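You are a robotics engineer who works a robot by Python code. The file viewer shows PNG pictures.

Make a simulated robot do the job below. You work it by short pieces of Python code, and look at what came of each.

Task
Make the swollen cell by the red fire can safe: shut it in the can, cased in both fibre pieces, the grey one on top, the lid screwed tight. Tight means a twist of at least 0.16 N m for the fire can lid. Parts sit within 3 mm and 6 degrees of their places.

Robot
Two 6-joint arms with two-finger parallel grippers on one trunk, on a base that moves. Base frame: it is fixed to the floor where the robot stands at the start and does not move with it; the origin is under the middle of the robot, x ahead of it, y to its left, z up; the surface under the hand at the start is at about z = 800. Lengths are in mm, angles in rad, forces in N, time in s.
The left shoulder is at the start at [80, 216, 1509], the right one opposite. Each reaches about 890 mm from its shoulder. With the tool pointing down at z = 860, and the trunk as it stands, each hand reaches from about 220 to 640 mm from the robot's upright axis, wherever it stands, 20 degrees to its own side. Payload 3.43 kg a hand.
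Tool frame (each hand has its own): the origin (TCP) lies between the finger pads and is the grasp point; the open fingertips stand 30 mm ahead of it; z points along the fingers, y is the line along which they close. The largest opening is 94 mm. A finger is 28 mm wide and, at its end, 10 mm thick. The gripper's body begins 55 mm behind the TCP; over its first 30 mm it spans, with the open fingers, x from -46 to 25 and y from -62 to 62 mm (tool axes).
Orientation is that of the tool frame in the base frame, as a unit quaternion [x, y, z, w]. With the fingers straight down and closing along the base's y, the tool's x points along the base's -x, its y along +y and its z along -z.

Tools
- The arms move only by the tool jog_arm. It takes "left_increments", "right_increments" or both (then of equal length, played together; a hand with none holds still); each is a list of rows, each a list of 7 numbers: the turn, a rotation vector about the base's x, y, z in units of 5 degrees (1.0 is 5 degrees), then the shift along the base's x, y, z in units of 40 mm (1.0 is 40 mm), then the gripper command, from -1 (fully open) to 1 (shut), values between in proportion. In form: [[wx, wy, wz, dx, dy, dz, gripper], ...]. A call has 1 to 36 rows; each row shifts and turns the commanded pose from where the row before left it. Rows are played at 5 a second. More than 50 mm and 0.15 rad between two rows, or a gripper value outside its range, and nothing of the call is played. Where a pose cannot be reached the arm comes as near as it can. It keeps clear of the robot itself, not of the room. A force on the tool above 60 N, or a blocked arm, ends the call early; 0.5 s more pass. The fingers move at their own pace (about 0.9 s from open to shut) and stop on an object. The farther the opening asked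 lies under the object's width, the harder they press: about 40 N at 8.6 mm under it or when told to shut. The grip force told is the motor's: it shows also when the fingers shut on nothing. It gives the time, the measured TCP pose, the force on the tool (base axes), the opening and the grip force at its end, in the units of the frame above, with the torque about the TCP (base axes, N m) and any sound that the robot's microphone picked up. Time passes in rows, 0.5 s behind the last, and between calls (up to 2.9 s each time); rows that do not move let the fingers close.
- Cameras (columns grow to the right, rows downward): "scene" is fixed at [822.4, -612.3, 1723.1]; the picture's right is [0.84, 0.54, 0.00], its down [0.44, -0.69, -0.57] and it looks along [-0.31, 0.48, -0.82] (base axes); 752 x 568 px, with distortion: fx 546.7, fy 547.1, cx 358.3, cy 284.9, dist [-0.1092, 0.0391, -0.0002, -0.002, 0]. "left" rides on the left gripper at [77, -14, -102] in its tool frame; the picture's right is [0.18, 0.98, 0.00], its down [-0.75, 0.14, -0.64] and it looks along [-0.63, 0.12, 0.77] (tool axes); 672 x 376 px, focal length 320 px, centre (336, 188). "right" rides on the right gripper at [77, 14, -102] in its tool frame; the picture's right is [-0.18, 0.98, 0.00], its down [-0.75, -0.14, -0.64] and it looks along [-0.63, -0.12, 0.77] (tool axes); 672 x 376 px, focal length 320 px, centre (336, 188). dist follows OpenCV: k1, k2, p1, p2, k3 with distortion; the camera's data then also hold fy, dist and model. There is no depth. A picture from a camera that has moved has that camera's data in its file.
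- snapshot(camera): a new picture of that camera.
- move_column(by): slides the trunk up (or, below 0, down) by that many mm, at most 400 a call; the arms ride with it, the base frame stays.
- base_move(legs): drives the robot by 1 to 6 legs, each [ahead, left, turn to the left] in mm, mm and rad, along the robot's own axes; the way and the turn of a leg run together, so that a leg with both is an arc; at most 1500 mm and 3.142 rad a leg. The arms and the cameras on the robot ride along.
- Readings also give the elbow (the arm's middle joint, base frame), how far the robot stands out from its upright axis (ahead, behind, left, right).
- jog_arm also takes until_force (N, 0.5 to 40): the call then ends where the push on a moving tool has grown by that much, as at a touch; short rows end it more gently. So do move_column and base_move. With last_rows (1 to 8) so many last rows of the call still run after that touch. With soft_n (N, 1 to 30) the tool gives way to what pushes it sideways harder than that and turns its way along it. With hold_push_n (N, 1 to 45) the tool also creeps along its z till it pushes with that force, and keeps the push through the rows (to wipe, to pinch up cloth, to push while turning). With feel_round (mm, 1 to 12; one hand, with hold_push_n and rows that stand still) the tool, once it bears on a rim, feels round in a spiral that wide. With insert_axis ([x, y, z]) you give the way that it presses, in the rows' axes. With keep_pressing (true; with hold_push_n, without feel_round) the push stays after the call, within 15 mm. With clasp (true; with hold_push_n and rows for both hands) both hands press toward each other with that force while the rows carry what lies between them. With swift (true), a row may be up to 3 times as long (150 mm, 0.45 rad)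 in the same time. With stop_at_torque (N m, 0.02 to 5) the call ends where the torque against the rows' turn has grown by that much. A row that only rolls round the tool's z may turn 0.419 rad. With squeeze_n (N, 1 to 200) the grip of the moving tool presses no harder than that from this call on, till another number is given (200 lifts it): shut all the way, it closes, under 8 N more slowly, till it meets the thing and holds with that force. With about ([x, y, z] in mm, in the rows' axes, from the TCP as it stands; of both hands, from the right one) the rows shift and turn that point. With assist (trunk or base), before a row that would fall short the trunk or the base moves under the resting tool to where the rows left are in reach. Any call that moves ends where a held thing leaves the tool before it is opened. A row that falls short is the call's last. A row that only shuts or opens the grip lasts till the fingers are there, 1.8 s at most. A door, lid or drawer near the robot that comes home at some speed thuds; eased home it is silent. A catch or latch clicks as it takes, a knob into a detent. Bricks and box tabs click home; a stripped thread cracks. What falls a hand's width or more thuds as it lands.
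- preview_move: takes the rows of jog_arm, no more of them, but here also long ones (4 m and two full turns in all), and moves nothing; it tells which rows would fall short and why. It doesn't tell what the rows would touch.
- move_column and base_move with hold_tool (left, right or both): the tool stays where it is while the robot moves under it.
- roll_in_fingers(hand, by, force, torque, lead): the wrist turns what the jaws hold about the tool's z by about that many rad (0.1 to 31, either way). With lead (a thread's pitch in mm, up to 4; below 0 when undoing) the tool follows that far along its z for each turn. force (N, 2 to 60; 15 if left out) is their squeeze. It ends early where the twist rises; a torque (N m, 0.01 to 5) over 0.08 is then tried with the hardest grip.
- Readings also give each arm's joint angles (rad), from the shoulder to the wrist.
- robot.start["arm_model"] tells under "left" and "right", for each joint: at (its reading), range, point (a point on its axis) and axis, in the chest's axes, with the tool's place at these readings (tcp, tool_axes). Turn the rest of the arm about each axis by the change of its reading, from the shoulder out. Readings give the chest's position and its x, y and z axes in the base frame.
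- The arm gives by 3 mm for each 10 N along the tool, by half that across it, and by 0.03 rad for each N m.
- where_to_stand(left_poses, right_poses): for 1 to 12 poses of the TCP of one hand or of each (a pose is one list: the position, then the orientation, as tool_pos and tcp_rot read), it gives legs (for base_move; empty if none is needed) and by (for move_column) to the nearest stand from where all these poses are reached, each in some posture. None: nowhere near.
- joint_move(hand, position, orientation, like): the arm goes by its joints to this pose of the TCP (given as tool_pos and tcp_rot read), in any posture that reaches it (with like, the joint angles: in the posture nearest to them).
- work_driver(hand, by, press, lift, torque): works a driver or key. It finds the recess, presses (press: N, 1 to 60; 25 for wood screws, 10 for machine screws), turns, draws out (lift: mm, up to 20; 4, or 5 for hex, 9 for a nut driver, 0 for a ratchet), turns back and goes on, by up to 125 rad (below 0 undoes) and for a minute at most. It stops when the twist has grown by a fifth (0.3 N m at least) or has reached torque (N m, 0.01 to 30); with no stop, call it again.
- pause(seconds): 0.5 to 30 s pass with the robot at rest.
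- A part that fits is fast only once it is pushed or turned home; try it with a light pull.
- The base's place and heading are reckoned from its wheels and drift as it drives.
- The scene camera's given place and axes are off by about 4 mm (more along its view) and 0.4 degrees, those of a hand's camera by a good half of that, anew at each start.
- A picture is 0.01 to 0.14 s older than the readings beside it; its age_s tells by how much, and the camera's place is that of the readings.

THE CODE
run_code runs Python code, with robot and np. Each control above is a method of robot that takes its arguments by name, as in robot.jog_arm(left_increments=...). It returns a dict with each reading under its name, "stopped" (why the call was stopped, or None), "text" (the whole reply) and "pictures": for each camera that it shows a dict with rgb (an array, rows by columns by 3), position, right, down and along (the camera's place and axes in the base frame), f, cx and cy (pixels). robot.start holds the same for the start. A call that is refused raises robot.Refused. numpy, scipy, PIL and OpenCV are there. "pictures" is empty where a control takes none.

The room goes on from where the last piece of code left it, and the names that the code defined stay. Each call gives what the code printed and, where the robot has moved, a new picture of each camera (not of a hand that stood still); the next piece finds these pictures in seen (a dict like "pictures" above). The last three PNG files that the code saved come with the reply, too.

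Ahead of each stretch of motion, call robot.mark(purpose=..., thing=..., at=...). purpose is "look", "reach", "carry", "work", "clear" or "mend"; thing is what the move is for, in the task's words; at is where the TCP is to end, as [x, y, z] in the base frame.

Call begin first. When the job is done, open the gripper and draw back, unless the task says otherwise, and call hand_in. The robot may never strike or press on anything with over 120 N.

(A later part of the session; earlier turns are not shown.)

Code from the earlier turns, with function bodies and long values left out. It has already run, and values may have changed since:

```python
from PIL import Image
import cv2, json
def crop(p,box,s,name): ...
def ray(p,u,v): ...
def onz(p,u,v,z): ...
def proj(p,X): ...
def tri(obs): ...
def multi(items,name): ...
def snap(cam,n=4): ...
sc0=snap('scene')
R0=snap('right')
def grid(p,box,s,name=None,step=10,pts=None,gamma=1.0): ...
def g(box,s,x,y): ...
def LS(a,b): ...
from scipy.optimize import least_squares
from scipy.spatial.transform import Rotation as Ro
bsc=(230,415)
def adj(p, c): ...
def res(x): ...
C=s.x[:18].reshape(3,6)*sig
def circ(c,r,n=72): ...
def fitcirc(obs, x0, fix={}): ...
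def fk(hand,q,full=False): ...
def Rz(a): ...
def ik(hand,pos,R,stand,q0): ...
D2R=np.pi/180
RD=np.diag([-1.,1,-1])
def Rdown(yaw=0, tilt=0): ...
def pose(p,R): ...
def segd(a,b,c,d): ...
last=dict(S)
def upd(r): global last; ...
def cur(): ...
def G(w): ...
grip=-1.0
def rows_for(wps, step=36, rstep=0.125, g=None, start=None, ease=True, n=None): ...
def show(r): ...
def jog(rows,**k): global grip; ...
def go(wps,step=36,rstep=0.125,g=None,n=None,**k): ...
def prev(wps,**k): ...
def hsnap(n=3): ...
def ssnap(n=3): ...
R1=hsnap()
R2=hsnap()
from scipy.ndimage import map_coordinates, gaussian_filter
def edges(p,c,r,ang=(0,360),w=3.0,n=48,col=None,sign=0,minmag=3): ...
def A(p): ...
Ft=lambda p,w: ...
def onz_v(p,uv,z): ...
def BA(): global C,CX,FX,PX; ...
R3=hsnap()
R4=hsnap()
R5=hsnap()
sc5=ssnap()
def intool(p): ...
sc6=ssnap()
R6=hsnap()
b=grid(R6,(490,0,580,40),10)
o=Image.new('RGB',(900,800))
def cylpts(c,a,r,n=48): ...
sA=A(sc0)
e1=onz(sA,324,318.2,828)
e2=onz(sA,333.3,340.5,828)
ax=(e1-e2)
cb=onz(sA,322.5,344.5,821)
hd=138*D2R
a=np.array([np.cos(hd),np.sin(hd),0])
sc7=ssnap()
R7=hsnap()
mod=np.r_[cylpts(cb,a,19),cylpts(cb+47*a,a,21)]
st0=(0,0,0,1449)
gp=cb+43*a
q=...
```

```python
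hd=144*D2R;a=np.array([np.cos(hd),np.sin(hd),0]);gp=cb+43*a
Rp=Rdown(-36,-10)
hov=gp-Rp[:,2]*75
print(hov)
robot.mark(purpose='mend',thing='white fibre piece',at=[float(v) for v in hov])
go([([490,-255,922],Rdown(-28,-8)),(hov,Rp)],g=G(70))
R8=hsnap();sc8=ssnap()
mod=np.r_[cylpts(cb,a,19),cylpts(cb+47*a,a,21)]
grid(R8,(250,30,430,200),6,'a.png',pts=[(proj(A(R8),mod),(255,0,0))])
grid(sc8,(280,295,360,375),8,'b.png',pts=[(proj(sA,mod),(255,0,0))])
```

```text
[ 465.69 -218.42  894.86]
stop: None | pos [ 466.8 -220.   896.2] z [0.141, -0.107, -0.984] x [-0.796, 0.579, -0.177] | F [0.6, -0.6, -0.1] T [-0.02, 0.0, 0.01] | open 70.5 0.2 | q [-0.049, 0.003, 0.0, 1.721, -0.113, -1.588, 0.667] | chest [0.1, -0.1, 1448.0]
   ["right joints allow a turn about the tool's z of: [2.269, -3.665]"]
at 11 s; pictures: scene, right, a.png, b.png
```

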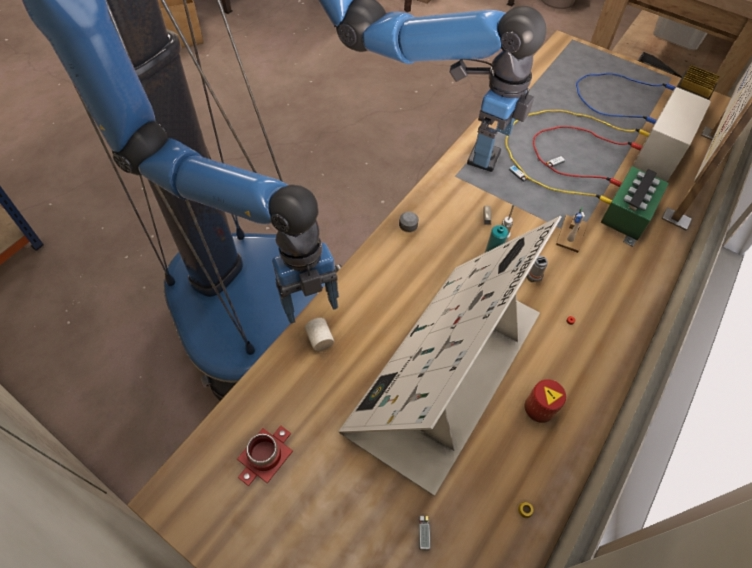

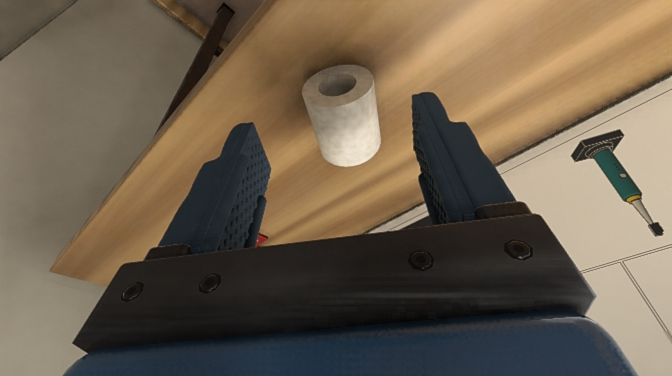

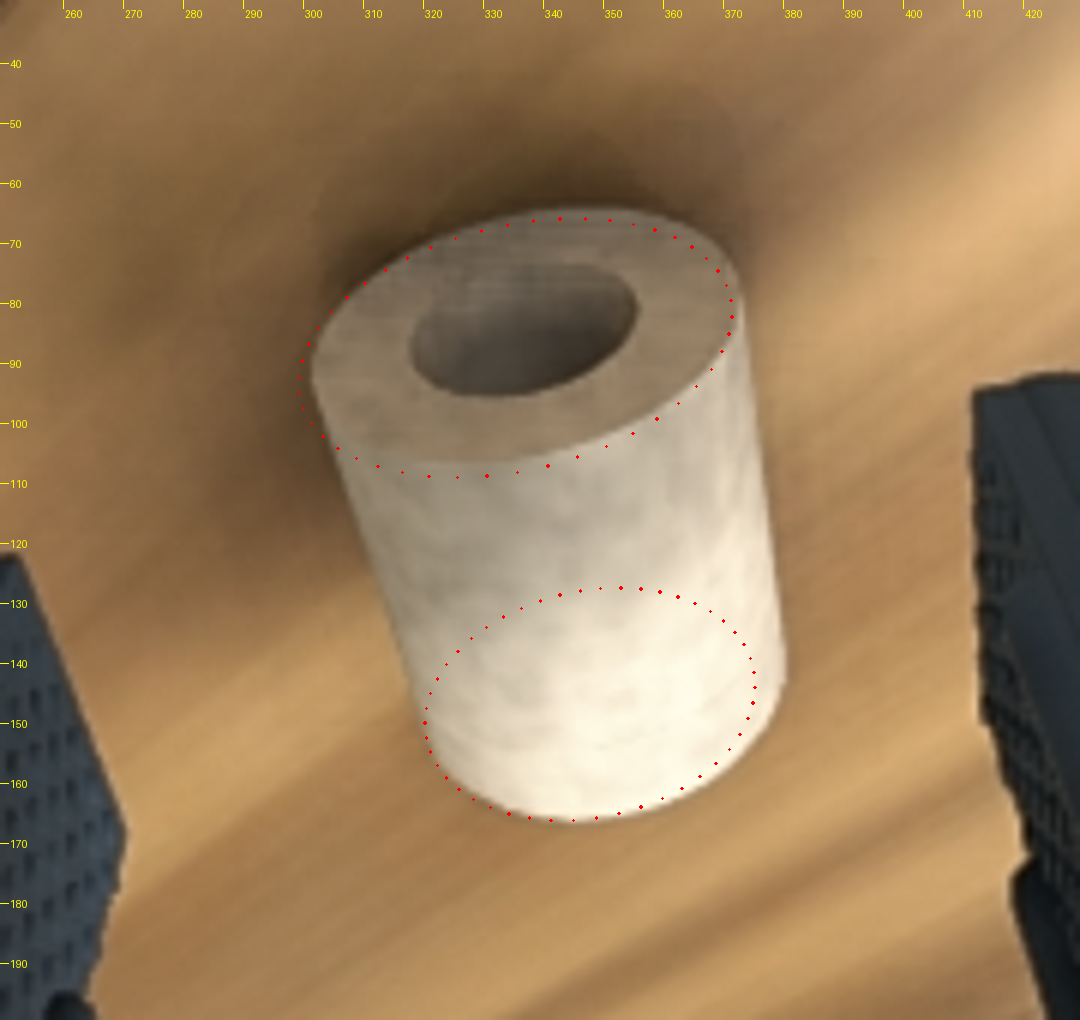

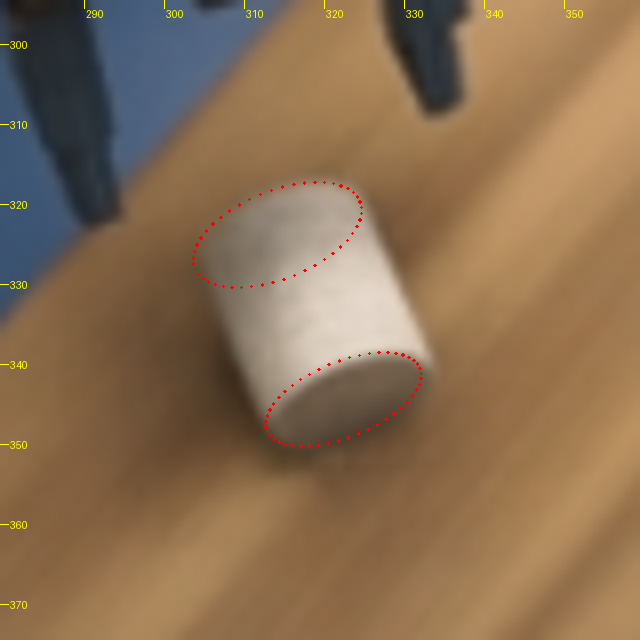

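```python
def rays(p,uv):
    uv=np.atleast_2d(np.array(uv,float))
    if p.get('dist') is not None:
        K=np.array([[p['f'],0,p['cx']],[0,p['fy'],p['cy']],[0,0,1]]);xy=cv2.undistortPoints(uv[:,None,:],K,np.array(p['dist']))[:,0]
    else: xy=(uv-[p['cx'],p['cy']])/p['f']
    d=np.array(p['along'])+xy[:,:1]*np.array(p['right'])+xy[:,1:]*np.array(p['down'])
    return np.array(p['position'],float),d/np.linalg.norm(d,axis=1)[:,None]
def snapedges(p,X,w=3,minmag=2.5,keep=None):
    # X: closely spaced 3D polyline (n,3); returns edge pixels found along the normals
    U=proj(p,X);T=np.gradient(U,axis=0);N=np.stack([T[:,1],-T[:,0]],1);N/=np.linalg.norm(N,axis=1)[:,None]
    im=gaussian_filter(p['rgb'].astype(float),(0.5,0.5,0));s=np.arange(-w,w+.01,0.1);out=[]
    for j,(u,nn) in enumerate(zip(U,N)):
        if keep is not None and not keep[j]: continue
        Q=u+s[:,None]*nn
        if Q.min()<1 or Q[:,0].max()>im.shape[1]-2 or Q[:,1].max()>im.shape[0]-2: continue
        pr=np.stack([map_coordinates(im[:,:,k],[Q[:,1],Q[:,0]],order=1) for k in range(3)],1)
        m=np.linalg.norm(gaussian_filter(np.gradient(pr,axis=0)*10,(4,0)),axis=1);i=np.argmax(m)
        if 2<i<len(s)-3 and m[i]>minmag: out.append(Q[i])
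    return np.array(out).reshape(-1,2)
def sil(p,c,a,r,s0,s1,n=14):
    nn=np.array(p['position'])-c;nn-=a*(nn@a);D=np.linalg.norm(nn);nn/=D;b=np.cross(a,nn);ca=r/D;sa=np.sqrt(1-ca*ca)
    return [c+r*(ca*nn+sg*sa*b)+np.linspace(s0,s1,n)[:,None]*a for sg in (1,-1)]
def res_circ(p,uv,c,a,r):
    if len(uv)==0: return np.zeros(0)
    Xs=cylpts(c,a,r,240);U=proj(p,Xs);uv=np.array(uv)
    d=np.linalg.norm(uv[:,None]-U[None],axis=2);i=d.argmin(1);T=U[(i+1)%240]-U[i-1];N=np.stack([T[:,1],-T[:,0]],1);N/=np.linalg.norm(N,axis=1)[:,None]
    return ((uv-U[i])*N).sum(1)
def res_sil(p,uv,c,a,r):
    if len(uv)==0: return np.zeros(0)
    o,d=rays(p,uv);n=np.cross(d,a);n/=np.linalg.norm(n,axis=1)[:,None]
    return (np.abs(n@(c-o))-r)*p['f']/np.linalg.norm(c-o)
ct=cb+47*a;x=np.array([*ct,hd])
for it in range(3):
    a_=np.array([np.cos(x[3]),np.sin(x[3]),0]);p=A(R8);ps_=A(sc8)
    eo=snapedges(p,cylpts(x[:3],a_,21),w=3);ei=snapedges(p,cylpts(x[:3],a_,10.9),w=3)
    es=np.vstack([snapedges(p,l,w=3) for l in sil(p,x[:3],a_,21,-40,-4)]);es2=np.vstack([snapedges(ps_,l,w=1.5) for l in sil(ps_,x[:3],a_,21,-40,-4)])
    def f(x):
        a_=np.array([np.cos(x[3]),np.sin(x[3]),0])
        return np.r_[res_circ(p,eo,x[:3],a_,21),res_circ(p,ei,x[:3],a_,10.9),res_sil(p,es,x[:3],a_,21),res_sil(ps_,es2,x[:3],a_,21)]
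    s=least_squares(f,x,loss='soft_l1',f_scale=.4,x_scale=[1,1,1,.02]);x=s.x
print(x,np.degrees(x[3]),np.std(s.fun))
ct=x[:3];hd=x[3];a=np.array([np.cos(hd),np.sin(hd),0])
Rp=Rdown(np.degrees(hd)-180,-10)
axp=np.array([ct[0],ct[1],821.0])-5*a
tgt=axp-13*Rp[:,2]
print('tgt',tgt,'lowest corner',min((tgt+Rp@np.array([xx,0,30]))[2] for xx in (-14,14)))
```

```text
[ 473.81 -222.97  818.94    2.53] 144.86822805284277 0.4194472868312356
tgt [ 476.05 -224.55  833.8 ] lowest corner 801.8271937114554
at 11 s; pictures: none, as the robot has not moved
```

```python
tgt=tgt+[0,0,-0.8]
robot.mark(purpose='mend',thing='white fibre piece',at=[float(v) for v in tgt])
go([(tgt-9*Rp[:,2],Rp)],step=24,g=G(62))
go([(tgt,Rp)],n=2,until_force=4)
R9=hsnap()
jog([[0,0,0,0,0,0,1.0],[0,0,0,0,0,0,1.0],[0,0,0,0,0,0,1.0]],squeeze_n=30)
R10=hsnap()
a1=grid(R9,(250,70,430,230),4);b1=grid(R10,(250,70,430,230),4)
o=Image.new('RGB',(1440,640));o.paste(a1,(0,0));o.paste(b1,(720,0));o.save('a.png')
```

```text
stop: None | pos [ 474.  -223.6  842.6] z [0.138, -0.104, -0.985] x [-0.807, 0.565, -0.173] | F [0.8, -0.4, 0.4] T [0.0, 0.02, 0.0] | open 64.6 0.1 | q [-0.038, 0.035, 0.0, 1.515, -0.11, -1.415, 0.661] | chest [-0.1, 0.0, 1448.0]
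   ["right joints allow a turn about the tool's z of: [2.269, -3.665]"]
stop: None | pos [ 475.3 -223.5  832.1] z [0.14, -0.099, -0.985] x [-0.805, 0.567, -0.171] | F [1.0, 0.4, -0.6] T [0.01, 0.02, 0.0] | open 67.4 0.0 | q [-0.031, 0.044, 0.0, 1.475, -0.103, -1.381, 0.656] | chest [0.0, 0.0, 1448.0]
   ["right joints allow a turn about the tool's z of: [2.269, -3.665]"]
stop: None | pos [ 476.8 -223.6  832.8] z [0.146, -0.092, -0.985] x [-0.806, 0.566, -0.173] | F [0.1, 0.8, 1.1] T [-0.01, -0.02, 0.0] | open 40.1 26.7 | q [-0.03, 0.04, 0.0, 1.48, -0.101, -1.377, 0.654] | chest [0.0, 0.0, 1448.0]
   ["right joints allow a turn about the tool's z of: [2.269, -3.665]"]
at 16 s; pictures: scene, right, a.png
```

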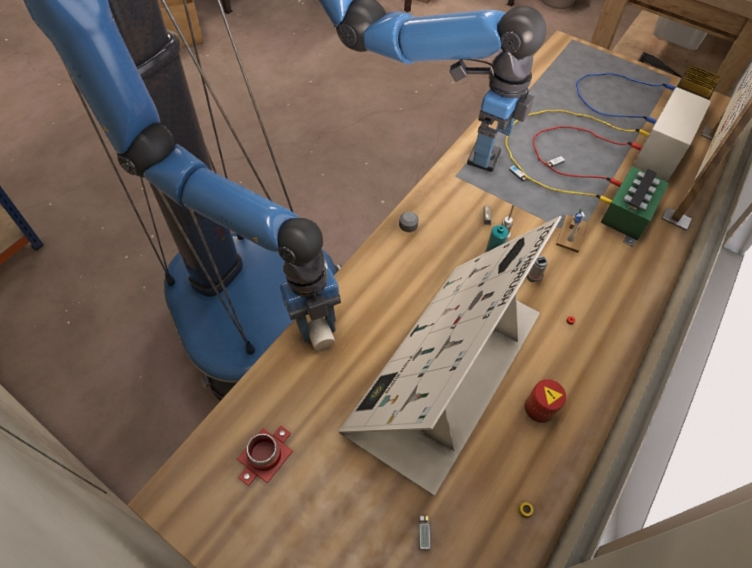

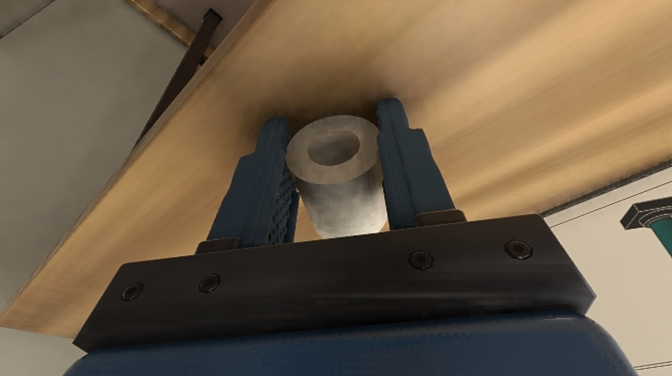

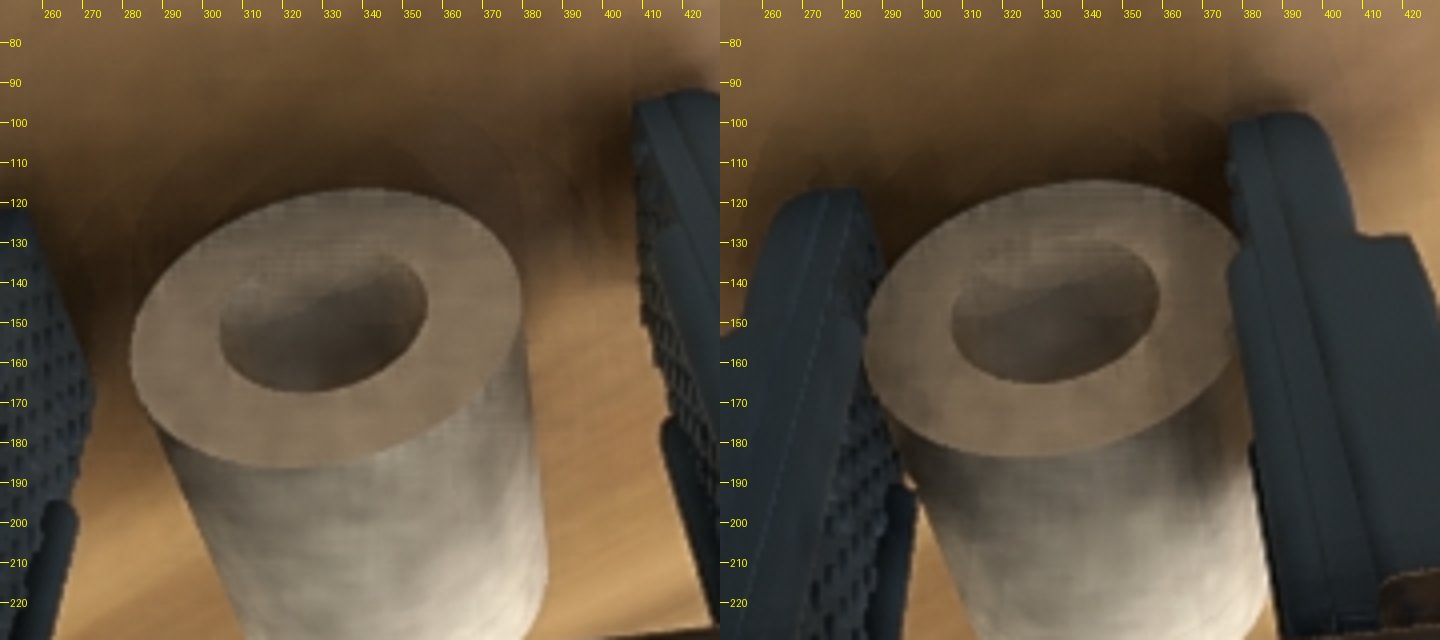

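```python
def fitcup(p,x0=(5.,0,12,-10*D2R,0),quiet=False):
    q=intool(p);x=np.array(x0,float)
    ax_=lambda x: np.array([np.cos(x[3])*np.cos(x[4]),np.sin(x[4]),np.sin(x[3])*np.cos(x[4])])
    for it in range(3):
        a_=ax_(x);Xo=cylpts(x[:3],a_,21)
        eo=snapedges(q,Xo,w=3,keep=np.abs(Xo[:,1])<17);ei=snapedges(q,cylpts(x[:3],a_,10.9),w=3)
        es=snapedges(q,sil(q,x[:3],a_,21,-36,-18)[0],w=2.5),snapedges(q,sil(q,x[:3],a_,21,-36,-18)[1],w=2.5)
        es=np.vstack(es)
        f=lambda x: np.r_[res_circ(q,eo,x[:3],ax_(x),21),res_circ(q,ei,x[:3],ax_(x),10.9),0.5*res_sil(q,es,x[:3],ax_(x),21)]
        s=least_squares(f,x,loss='soft_l1',f_scale=.4,x_scale=[1,1,1,.02,.02]);x=s.x
    if not quiet: print('cup top in tool',x[:3],'angles',np.degrees(x[3:]),'rms',np.std(s.fun).round(2),len(eo),len(ei),len(es))
    return x,ax_(x)
fitcup(R10)
robot.mark(purpose='carry',thing='white fibre piece',at=[533,-459,893])
p,_=cur()
go([(p+[2,-3,45],Rp)],step=16)
R11=hsnap();xc,ac=fitcup(R11)
q=intool(R11)
grid(R11,(250,70,430,250),5,'a.png',pts=[(proj(q,np.r_[cylpts(xc[:3],ac,21),cylpts(xc[:3],ac,10.9),cylpts(xc[:3]-43*ac,ac,21)]),(255,0,0))])
```

```text
cup top in tool [ 2.87  1.1  14.32] angles [-11.12   2.07] rms 0.71 28 48 26
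stop: None | pos [ 479.4 -226.3  878. ] z [0.14, -0.099, -0.985] x [-0.8, 0.575, -0.171] | F [-0.4, -0.2, -1.2] T [-0.02, -0.03, -0.02] | open 40.1 27.3 | q [-0.026, 0.038, 0.0, 1.625, -0.103, -1.525, 0.644] | chest [0.1, -0.2, 1448.0]
   ["right joints allow a turn about the tool's z of: [2.269, -3.491]"]
cup top in tool [ 6.16 -0.58 12.34] angles [-9.68  0.21] rms 0.39 28 48 21
at 17 s; pictures: scene, right, a.png
```

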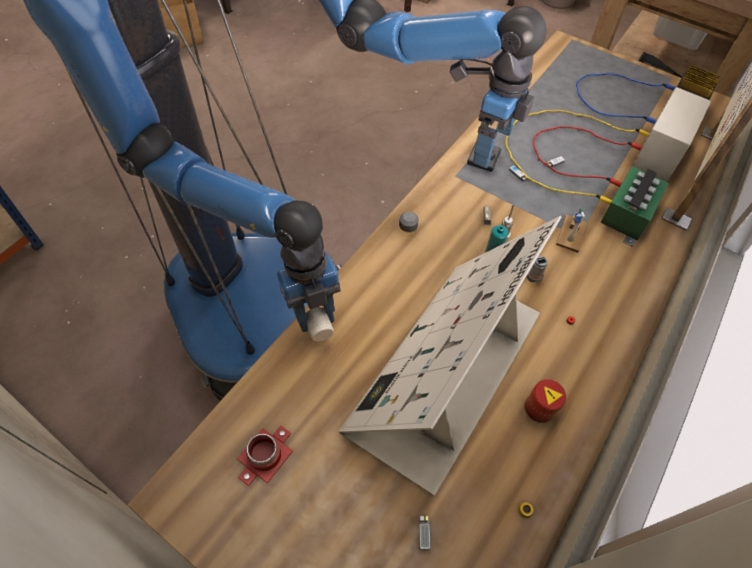

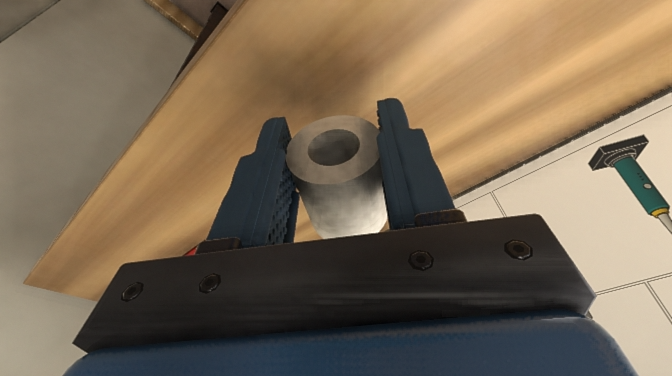

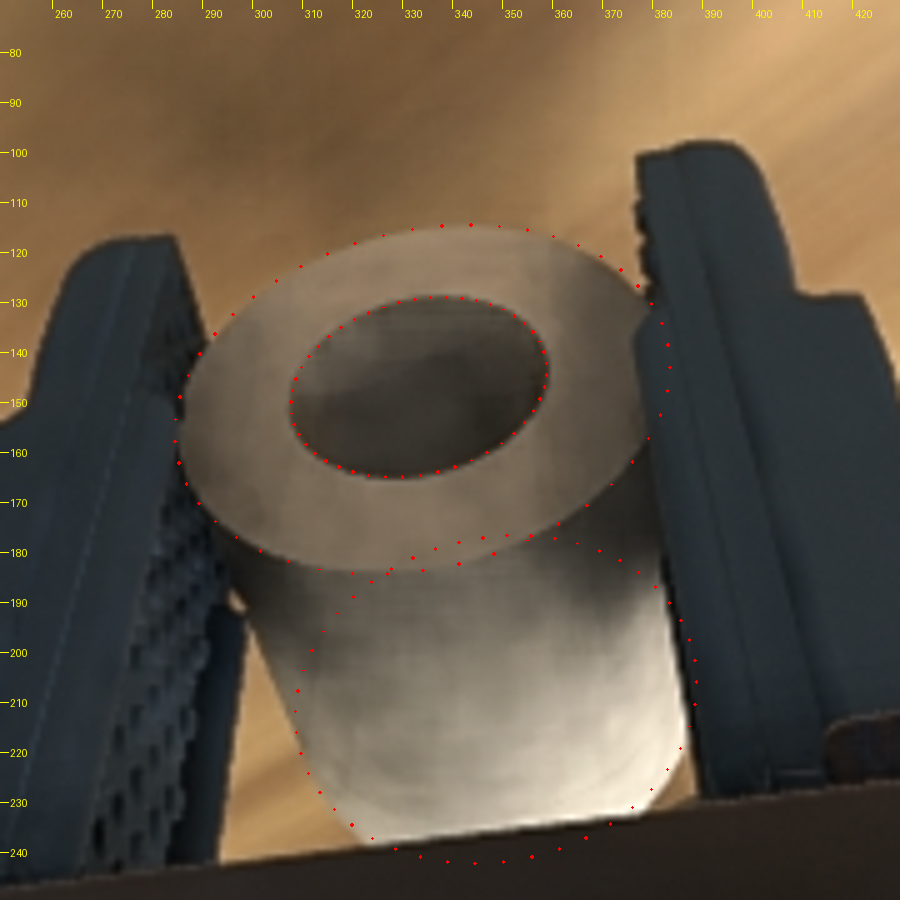

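```python
ctool=np.array([5.3,-0.2,12.7])
Ri=Rdown(125,80.3)
can=CX['cani'].copy();print(can,Ri@ac)
pre=np.array([can[0],can[1],895.5])-Ri@ctool
wps=[([488,-245,925],Rdown(-15,-5)),([500,-300,938],Rdown(45,3)),([510,-380,935],Rdown(100,38)),([524,-440,912],Rdown(121,72)),(pre,Ri)]
rows=rows_for(wps,rstep=0.135);print(len(rows),pre)
pv=robot.preview_move(right_increments=rows)['text'];print(pv)
if pv.startswith('every row'):
    robot.mark(purpose='carry',thing='white fibre piece',at=[float(v) for v in pre])
    jog(rows)
    R12=hsnap();sc12=ssnap();xc,ac=fitcup(R12,xc)
    p,R=cur();top=p+R@ctool;print('top',top,'axis',R@ac)
    mod=np.r_[cylpts(top,R@ac,21),cylpts(top-43*R@ac,R@ac,21)]
    grid(sc12,(220,390,320,500),9,'a.png',10,pts=[(proj(sA,mod),(0,0,255)),(proj(sA,circ(can[:3],23)),(0,255,0))])
```

```text
[ 541.08 -469.72  840.39   21.46] [-0. -0.  1.]
28 [ 533.23 -458.84  892.42]
every row is in reach
stop: None | pos [ 530.6 -459.8  892.2] z [0.563, -0.809, -0.169] x [0.098, -0.137, 0.986] | F [0.1, 0.2, -0.9] T [-0.02, -0.01, 0.01] | open 40.1 27.7 | q [0.229, 0.094, 0.0, 1.052, -1.794, -0.74, -1.126] | chest [0.0, 0.0, 1448.0]
   ["right joints allow a turn about the tool's z of: [4.014, -1.745]"]
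cup top in tool [ 5.33 -1.96 12.34] angles [-9.5   0.18] rms 0.34 30 48 14
top [ 538.44 -470.68  895.28] axis [ 0. -0.  1.]
at 24 s; pictures: scene, right, a.png
```

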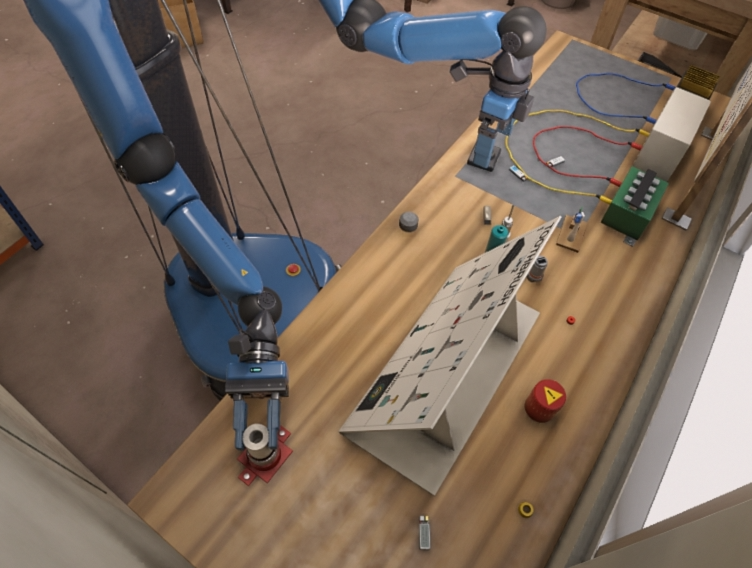

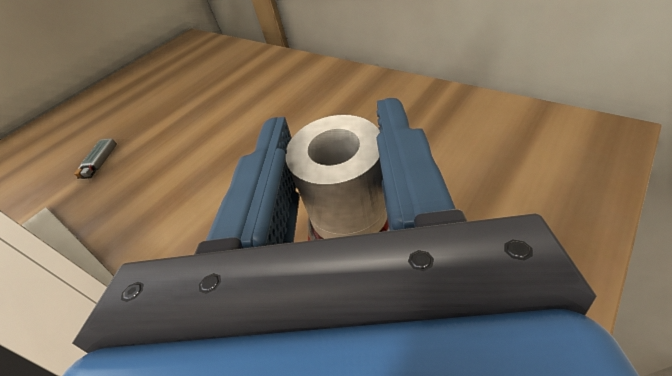

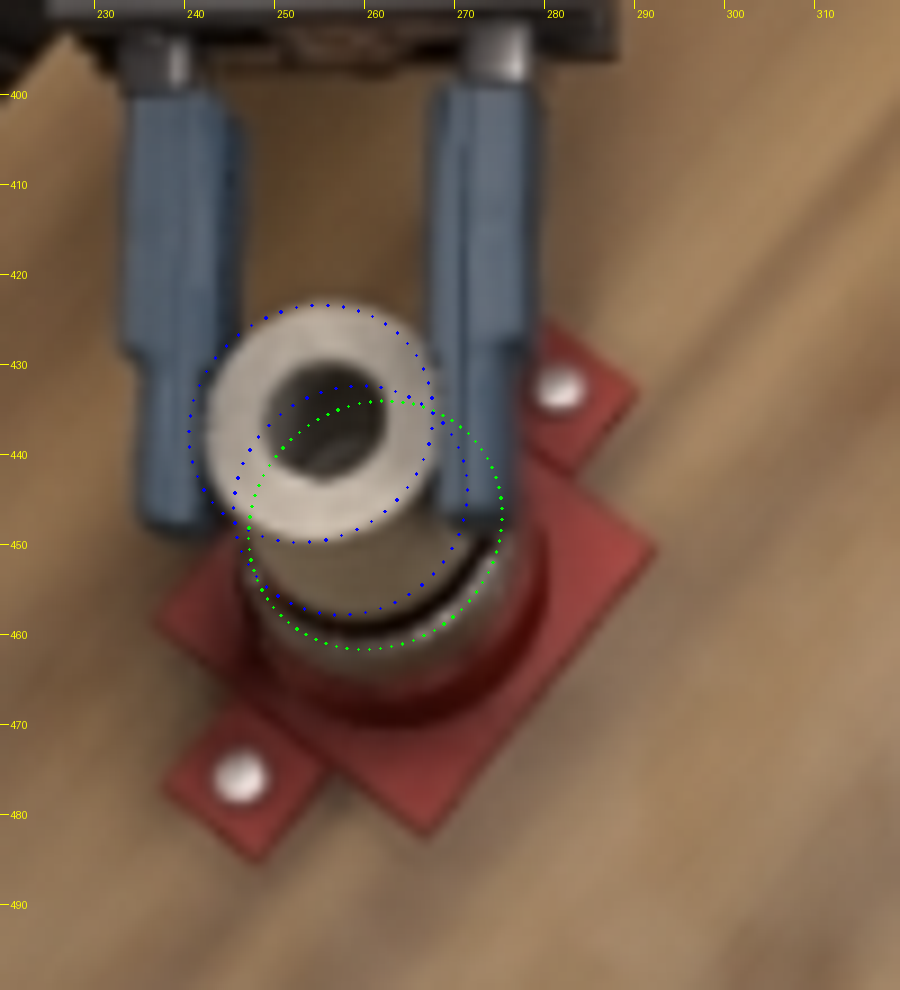

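```python
hp_=[R0,R1,R2,R3,R4,R5,R8,R9,R10,R11,R12]
Ms=[p['R'].T@np.stack([p['right'],p['down'],p['along']],1) for p in hp_];ts=[p['R'].T@(p['position']-p['tcp']) for p in hp_]
print(np.array(ts));print(np.mean(ts,0),np.std(ts,0))
Mn=Ro.from_matrix(np.array(Ms)).mean().as_matrix();print(np.round(Mn.T,4).tolist(),np.round((Ro.from_matrix(np.array(Ms))*Ro.from_matrix(Mn).inv()).as_rotvec().std(0),4).tolist())
tn=np.array([77.,14,-102])
def intool(p):
    q=dict(p);q['position']=tn;q['right'],q['down'],q['along']=Mn.T
    return adj(q,C[2])
def campose(p):
    M=np.stack([p['right'],p['down'],p['along']],1);R=M@Mn.T;return p['position']-R@tn,R
for p in (R10,R11,R12): xc,ac=fitcup(p)
print(campose(R12)[0],R12['tcp'])
ps_=A(sc12)
ei=edges(ps_,[540.6,-469.3,895.3],10.9,w=2);eo=np.vstack([edges(ps_,[540.6,-469.3,895.3],21,w=2,ang=an,n=12) for an in ((80,170),(260,350))])
print(fitcirc([(ps_,ei)],[540,-469,895.3,11],{2:895.3}),fitcirc([(ps_,eo)],[540,-469,895.3,21],{2:895.3,3:21}))
rimpts=[g(bsc,12,*q) for q in [(210,400),(240,310),(380,231),(470,250),(540,340),(545,420),(480,520),(380,562),(280,542)]]
print('can in scene',fitcirc([(sA,rimpts)],[541,-470,840,23],{2:840.4}))
grid(R12,(60,120,140,190),12,'a.png')
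```

```text
[[  76.9    14.   -102.2 ]
 [  76.5    14.3  -103.8 ]
 [  77.5    14.   -101.75]
 [  76.61   15.9  -103.05]
 [  76.5    15.21 -102.49]
 [  77.18   13.48 -103.64]
 [  77.54   14.68 -102.7 ]
 [  75.29   14.74 -101.71]
 [  75.93   15.88 -101.92]
 [  77.39   13.23 -101.46]
 [  76.16   12.14 -101.26]]
[  76.68   14.32 -102.36] [0.68 1.08 0.82]
[[-0.1841, 0.9829, 0.0005], [-0.7535, -0.1409, -0.6421], [-0.6311, -0.1186, 0.7666]] [0.001, 0.001, 0.0017]
cup top in tool [ 5.91  0.04 11.62] angles [-9.54  0.15] rms 0.47 30 46 19
cup top in tool [ 5.72 -0.04 11.96] angles [-9.73  0.43] rms 0.39 30 48 20
cup top in tool [ 6.17  0.06 11.48] angles [-9.43  0.19] rms 0.33 30 48 14
[ 532.55 -459.19  891.29] [ 530.6 -459.8  892.2]
(array([ 540.3 , -469.01,  895.3 ,   10.57]), 0.18950342230820613) (array([ 540.24, -469.17,  895.3 ,   21.  ]), 0.22283434410527025)
can in scene (array([ 540.48, -469.53,  840.4 ,   23.1 ]), 0.14954138530746142)
at 24 s; pictures: a.png
```

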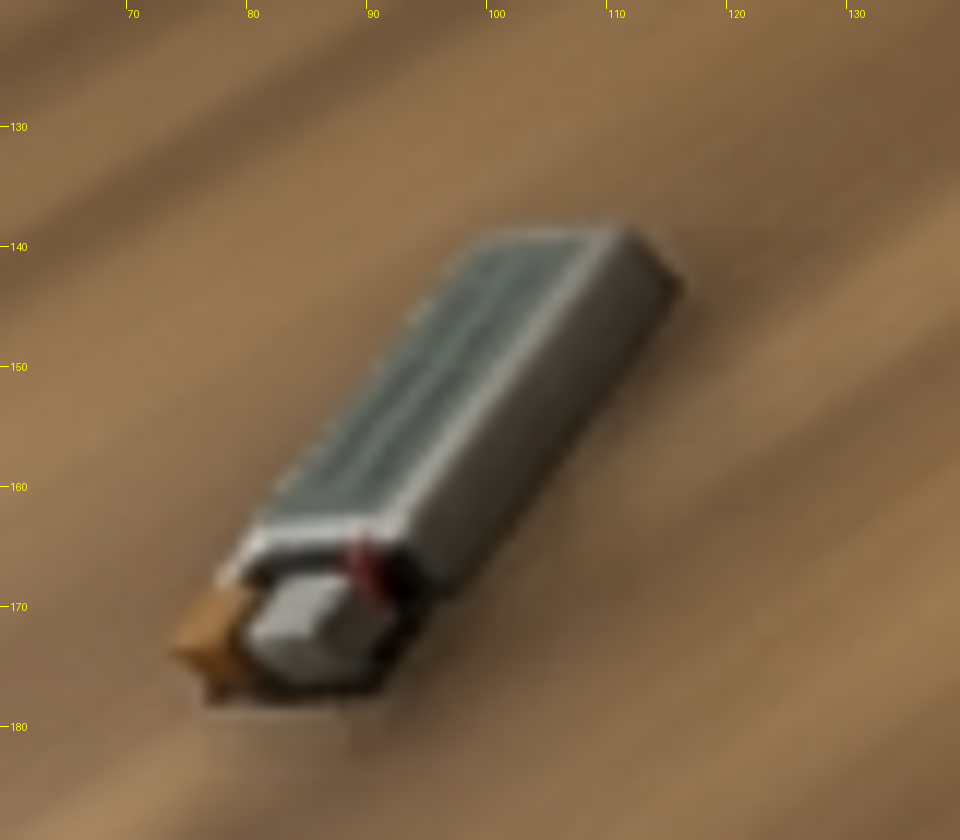

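```python
def rel(d,n=1,w=(0,0,0),g=None):
    return [[*(float(v)/n/(5*D2R) for v in w),*(float(v)/n/40 for v in d),float(grip if g is None else g)] for i in range(n)]
robot.mark(purpose='carry',thing='white fibre piece',at=[533,-459,861])
jog(rel([0.3,-0.4,-5],1)+rel([0,0,-26],6),until_force=7)
R13=hsnap();sc13=ssnap();fitcup(R13)
grid(sc13,(220,390,320,500),9,'a.png',10)
```

```text
stop: None | pos [ 533.1 -460.   862. ] z [0.575, -0.801, -0.168] x [0.103, -0.133, 0.986] | F [-0.2, 0.1, -0.4] T [0.0, 0.0, 0.05] | open 40.1 26.7 | q [0.234, 0.166, 0.0, 0.838, -1.948, -0.771, -0.925] | chest [0.3, -0.2, 1448.0]
   ["right joints allow a turn about the tool's z of: [3.84, -2.094]"]
cup top in tool [ 6.71  0.16 10.64] angles [-8.81  1.11] rms 0.37 30 48 14
at 25 s; pictures: scene, right, a.png
```

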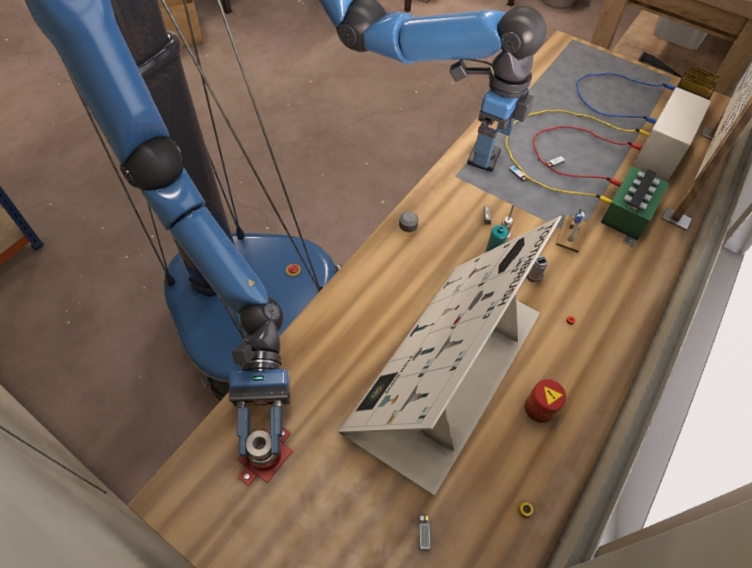

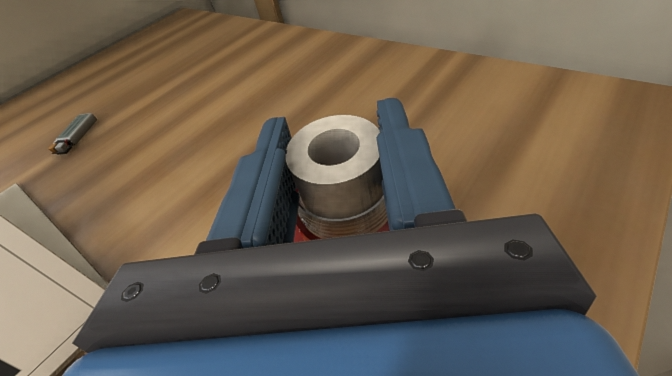

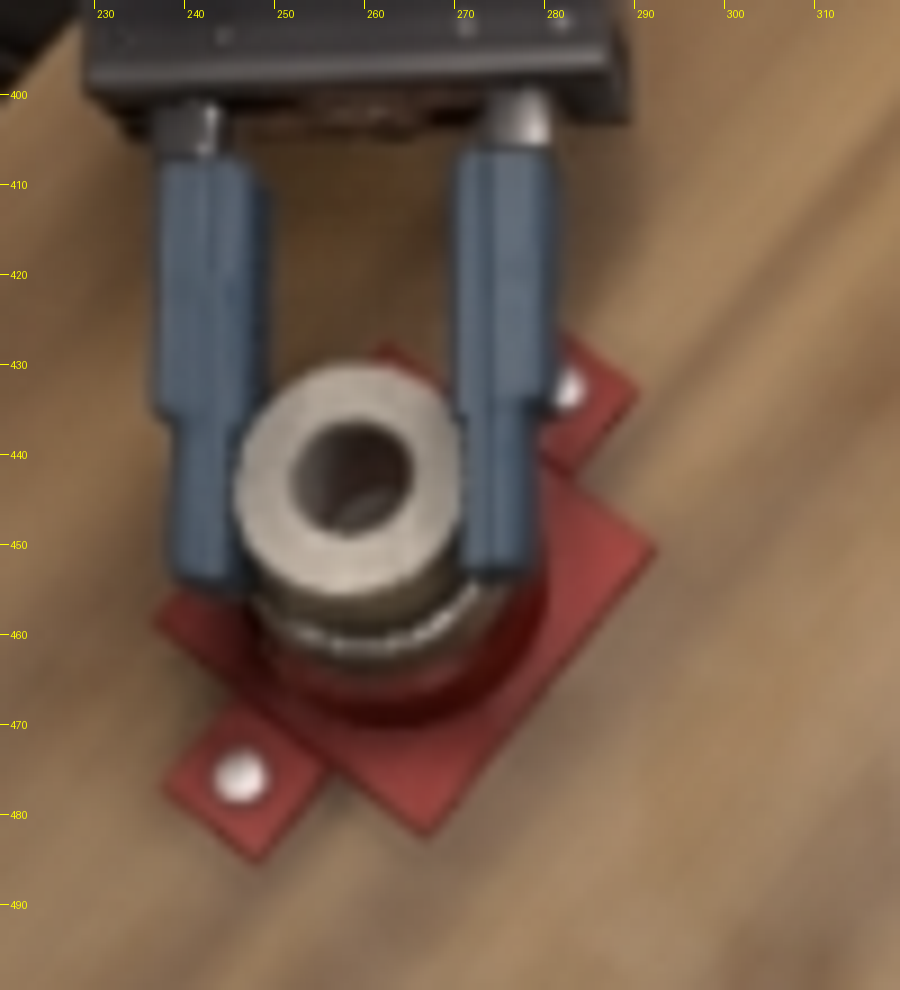

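```python
robot.mark(purpose='clear',thing='white fibre piece',at=[533,-459,861])
jog(rel([0,0,0],1,g=G(54)))
R14=hsnap();sc14=ssnap()
p=A(R14)
for z in (852,856,864):
    e=edges(p,[can[0],can[1],z],10.8,w=5)
    if len(e)>10: print(z,len(e),fitcirc([(p,e),(A(sc14),edges(A(sc14),[540.5,-469.5,z],10.6,w=2))],[541,-470,z,10.8]))
grid(R14,(250,80,430,250),5,'a.png',pts=[(proj(p,circ([can[0],can[1],853.5],21)),(255,0,0)),(proj(p,circ(can[:3],21.5)),(0,255,0))])
```

```text
stop: None | pos [ 532.3 -459.2  860.3] z [0.575, -0.801, -0.168] x [0.103, -0.133, 0.986] | F [0.1, -0.4, 0.8] T [-0.01, 0.01, -0.03] | open 54.3 0.1 | q [0.232, 0.166, 0.0, 0.838, -1.946, -0.773, -0.927] | chest [0.2, -0.1, 1448.0]
   ["right joints allow a turn about the tool's z of: [3.84, -2.094]"]
852 33 (array([ 540.58, -469.82,  853.43,   10.75]), 0.809554345804851)
856 48 (array([ 541.24, -470.75,  856.51,   10.88]), 0.3803038938576416)
864 36 (array([ 543.4 , -471.9 ,  862.14,   11.27]), 1.101698892781277)
at 26 s; pictures: scene, right, a.png
```

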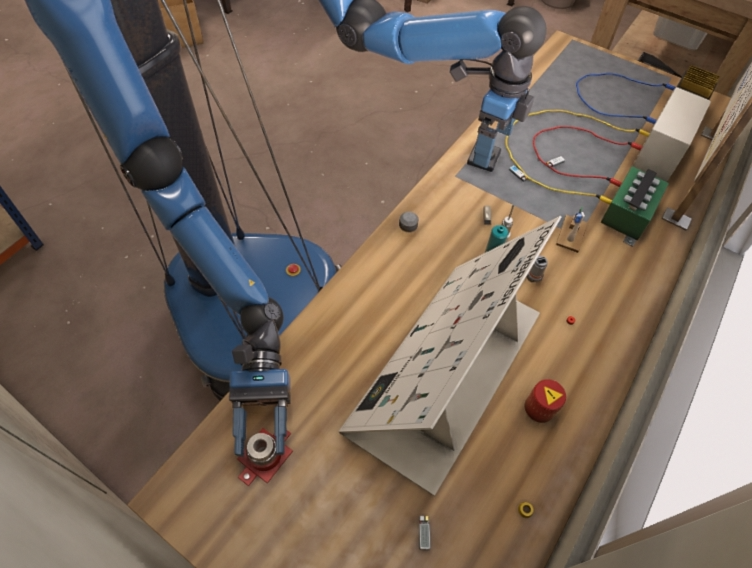

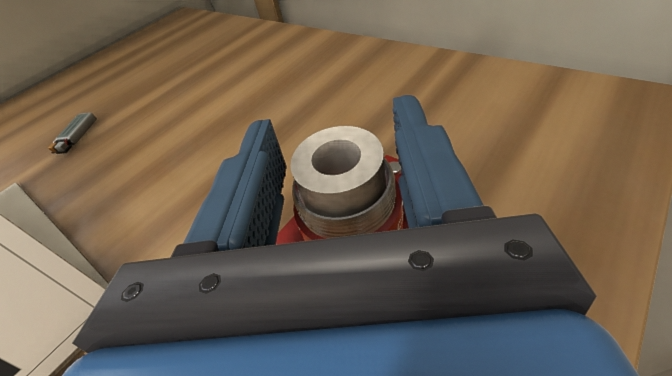

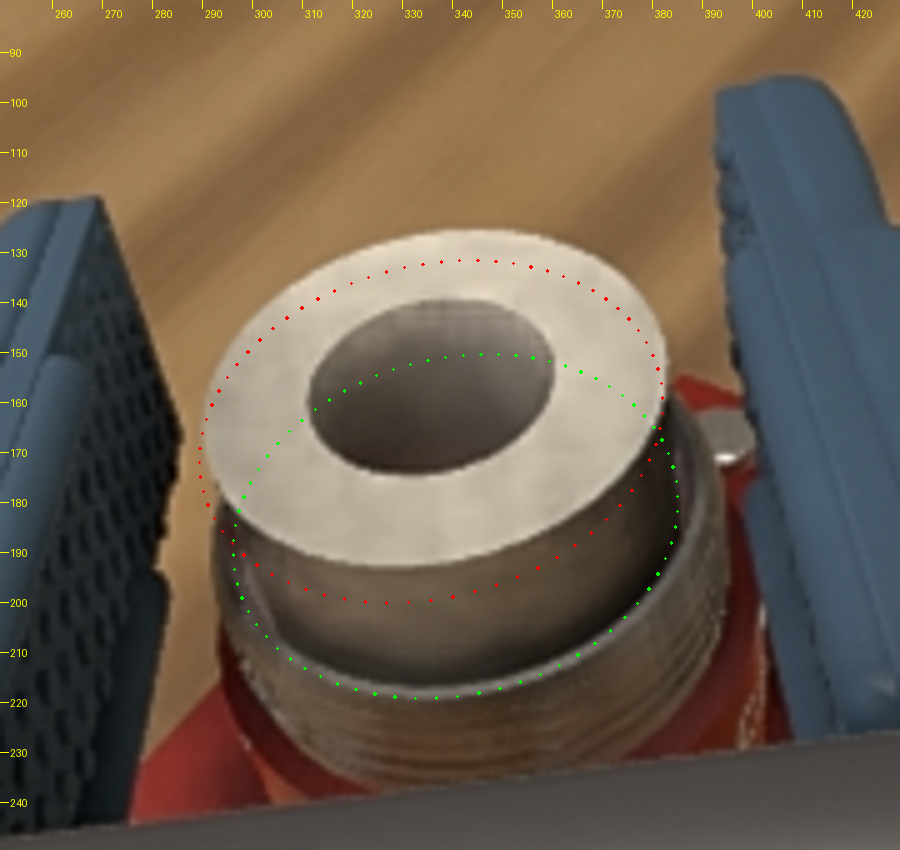

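```python
stand=np.array([235.,120,25*D2R])
hovw=np.array([634,207,950.])
hovr=np.r_[(Rz(-stand[2])@(hovw-[stand[0],stand[1],0]))[:2],950]
p,R=cur()
wps=[(p+[-8,11,36],R),([490,-370,945],Rdown(115,55)),([430,-210,955],Rdown(100,15)),(hovr,Rdown(117-25,0))]
rows=rows_for(wps,g=G(54));
for r_ in rows[5:]: r_[6]=G(36)
pv=robot.preview_move(right_increments=rows)['text'];print(hovr,len(rows),pv)
if pv.startswith('every row'):
    robot.mark(purpose='reach',thing='swollen cell',at=[float(v) for v in hovw])
    jog(rows)
    sc15=ssnap();R15=hsnap()
    e=edges(A(sc15),[540.5,-469.5,856],10.6,w=2);eo=edges(A(sc15),[540.5,-469.5,856],21,w=1.5)
    print(fitcirc([(A(sc15),e)],[540.5,-469.5,856,10.6],{0:540.5,1:-469.5}),fitcirc([(A(sc15),eo)],[540.5,-469.5,856,21],{0:540.5,1:-469.5}))
    grid(sc15,(230,415,305,495),10,'a.png',10)
```

```text
[398.38 -89.78 950.  ] 17 every row is in reach
stop: None | pos [397.9 -91.  950.7] z [-0.006, 0.003, -1.0] x [0.031, -1.0, -0.003] | F [-0.5, -1.1, -0.2] T [0.06, -0.02, 0.01] | open 35.7 0.0 | q [-0.372, -0.017, 0.0, 1.929, 0.005, -1.916, -1.229] | chest [0.0, -0.1, 1448.0]
   ["right joints allow a turn about the tool's z of: [4.189, -1.745]"]
(array([ 540.5 , -469.5 ,  852.84,   10.74]), 0.2712991133692066) (array([ 540.5 , -469.5 ,  852.7 ,   21.13]), 0.4841928861383788)
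at 30 s; pictures: scene, right, a.png
```

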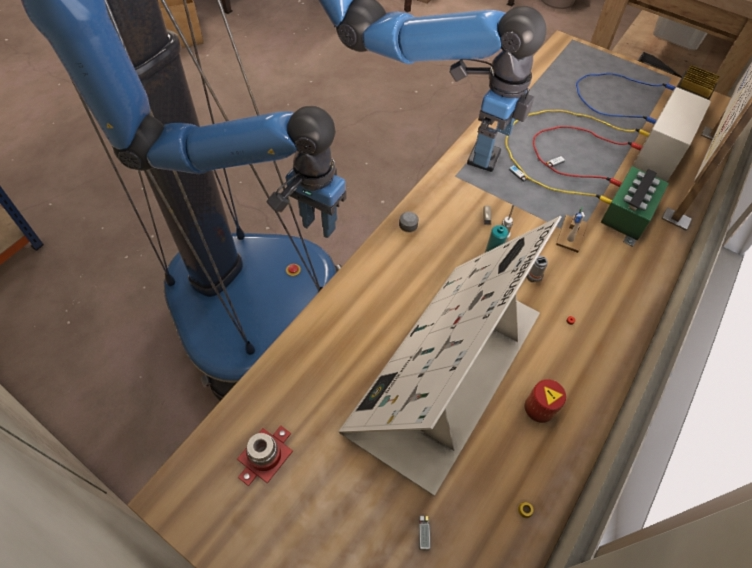

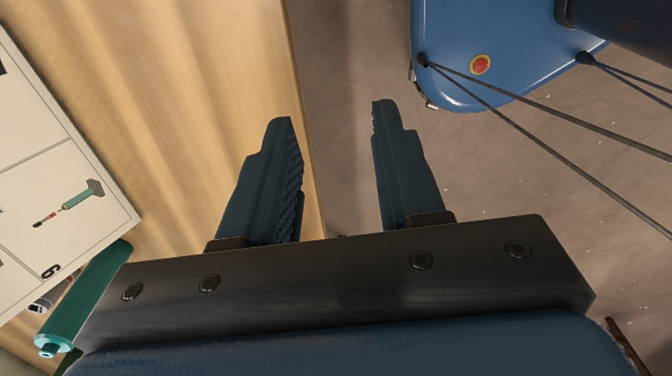

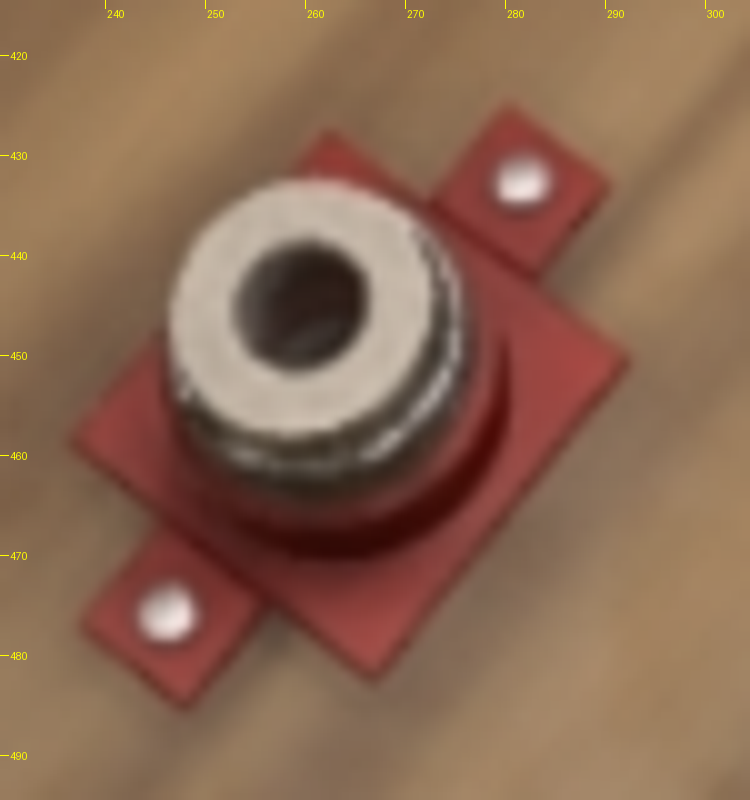

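```python
pH=A(R15);pS=A(sc15)
def plane(p,a,b):
    o,d=rays(p,[a,b]);n=np.cross(d[0],d[1]);return n,n@o
for h in [((430,63),(672,159)),((430,66),(672,235))]:
    for s_ in [((300,232),(220,0)),((283,222),(169,0))]:
        n1,d1=plane(pH,*h);n2,d2=plane(pS,*s_)
        print([np.linalg.solve(np.array([n1,n2,[0,0,1]]),[d1,d2,z]) for z in (280,790)])
print('estop',tri([(pH,481,63.5),(pS,292.5,269.5)]),'foot',tri([(pH,421,57),(pS,321,289)]))
print('base front',onz(pH,411,20,270),onz(pH,412,60,270),onz(pH,465,113,270))
print('bench edge',onz(pH,281,0,799),onz(pH,322,237,799))
```

```text
[array([206.81, 122.99, 280.  ]), array([368.83, -92.32, 790.  ])]
[array([122.81, 168.94, 280.  ]), array([185.15,   8.15, 790.  ])]
[array([404.21, -38.22, 280.  ]), array([-66.8 , 263.44, 790.  ])]
[array([262.9 ,  80.86, 280.  ]), array([ 385.89, -118.05,  790.  ])]
estop (array([ 60.13, 166.57, 229.22]), [0.06, 0.06]) foot (array([241.1 ,  82.06, 362.55]), [2.9, 2.9])
base front [243.43  28.13 270.  ] [241.19 116.4  270.  ] [100.7 278.4 270. ]
bench edge [ 428.84 -130.05  799.  ] [444.79 117.96 799.  ]
at 30 s; pictures: none, as the robot has not moved
```

```python
grid(sc13,(130,0,360,310),3.6,'a.png',20,gamma=0.8)
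print(onz(pH,421,57,232),onz(pS,321,289,232),onz(pS,249,350,232))
```

```text
[211.95 126.14 232.  ] [186.76 151.87 232.  ] [ 128.17 -150.08  232.  ]
at 30 s; pictures: a.png
```

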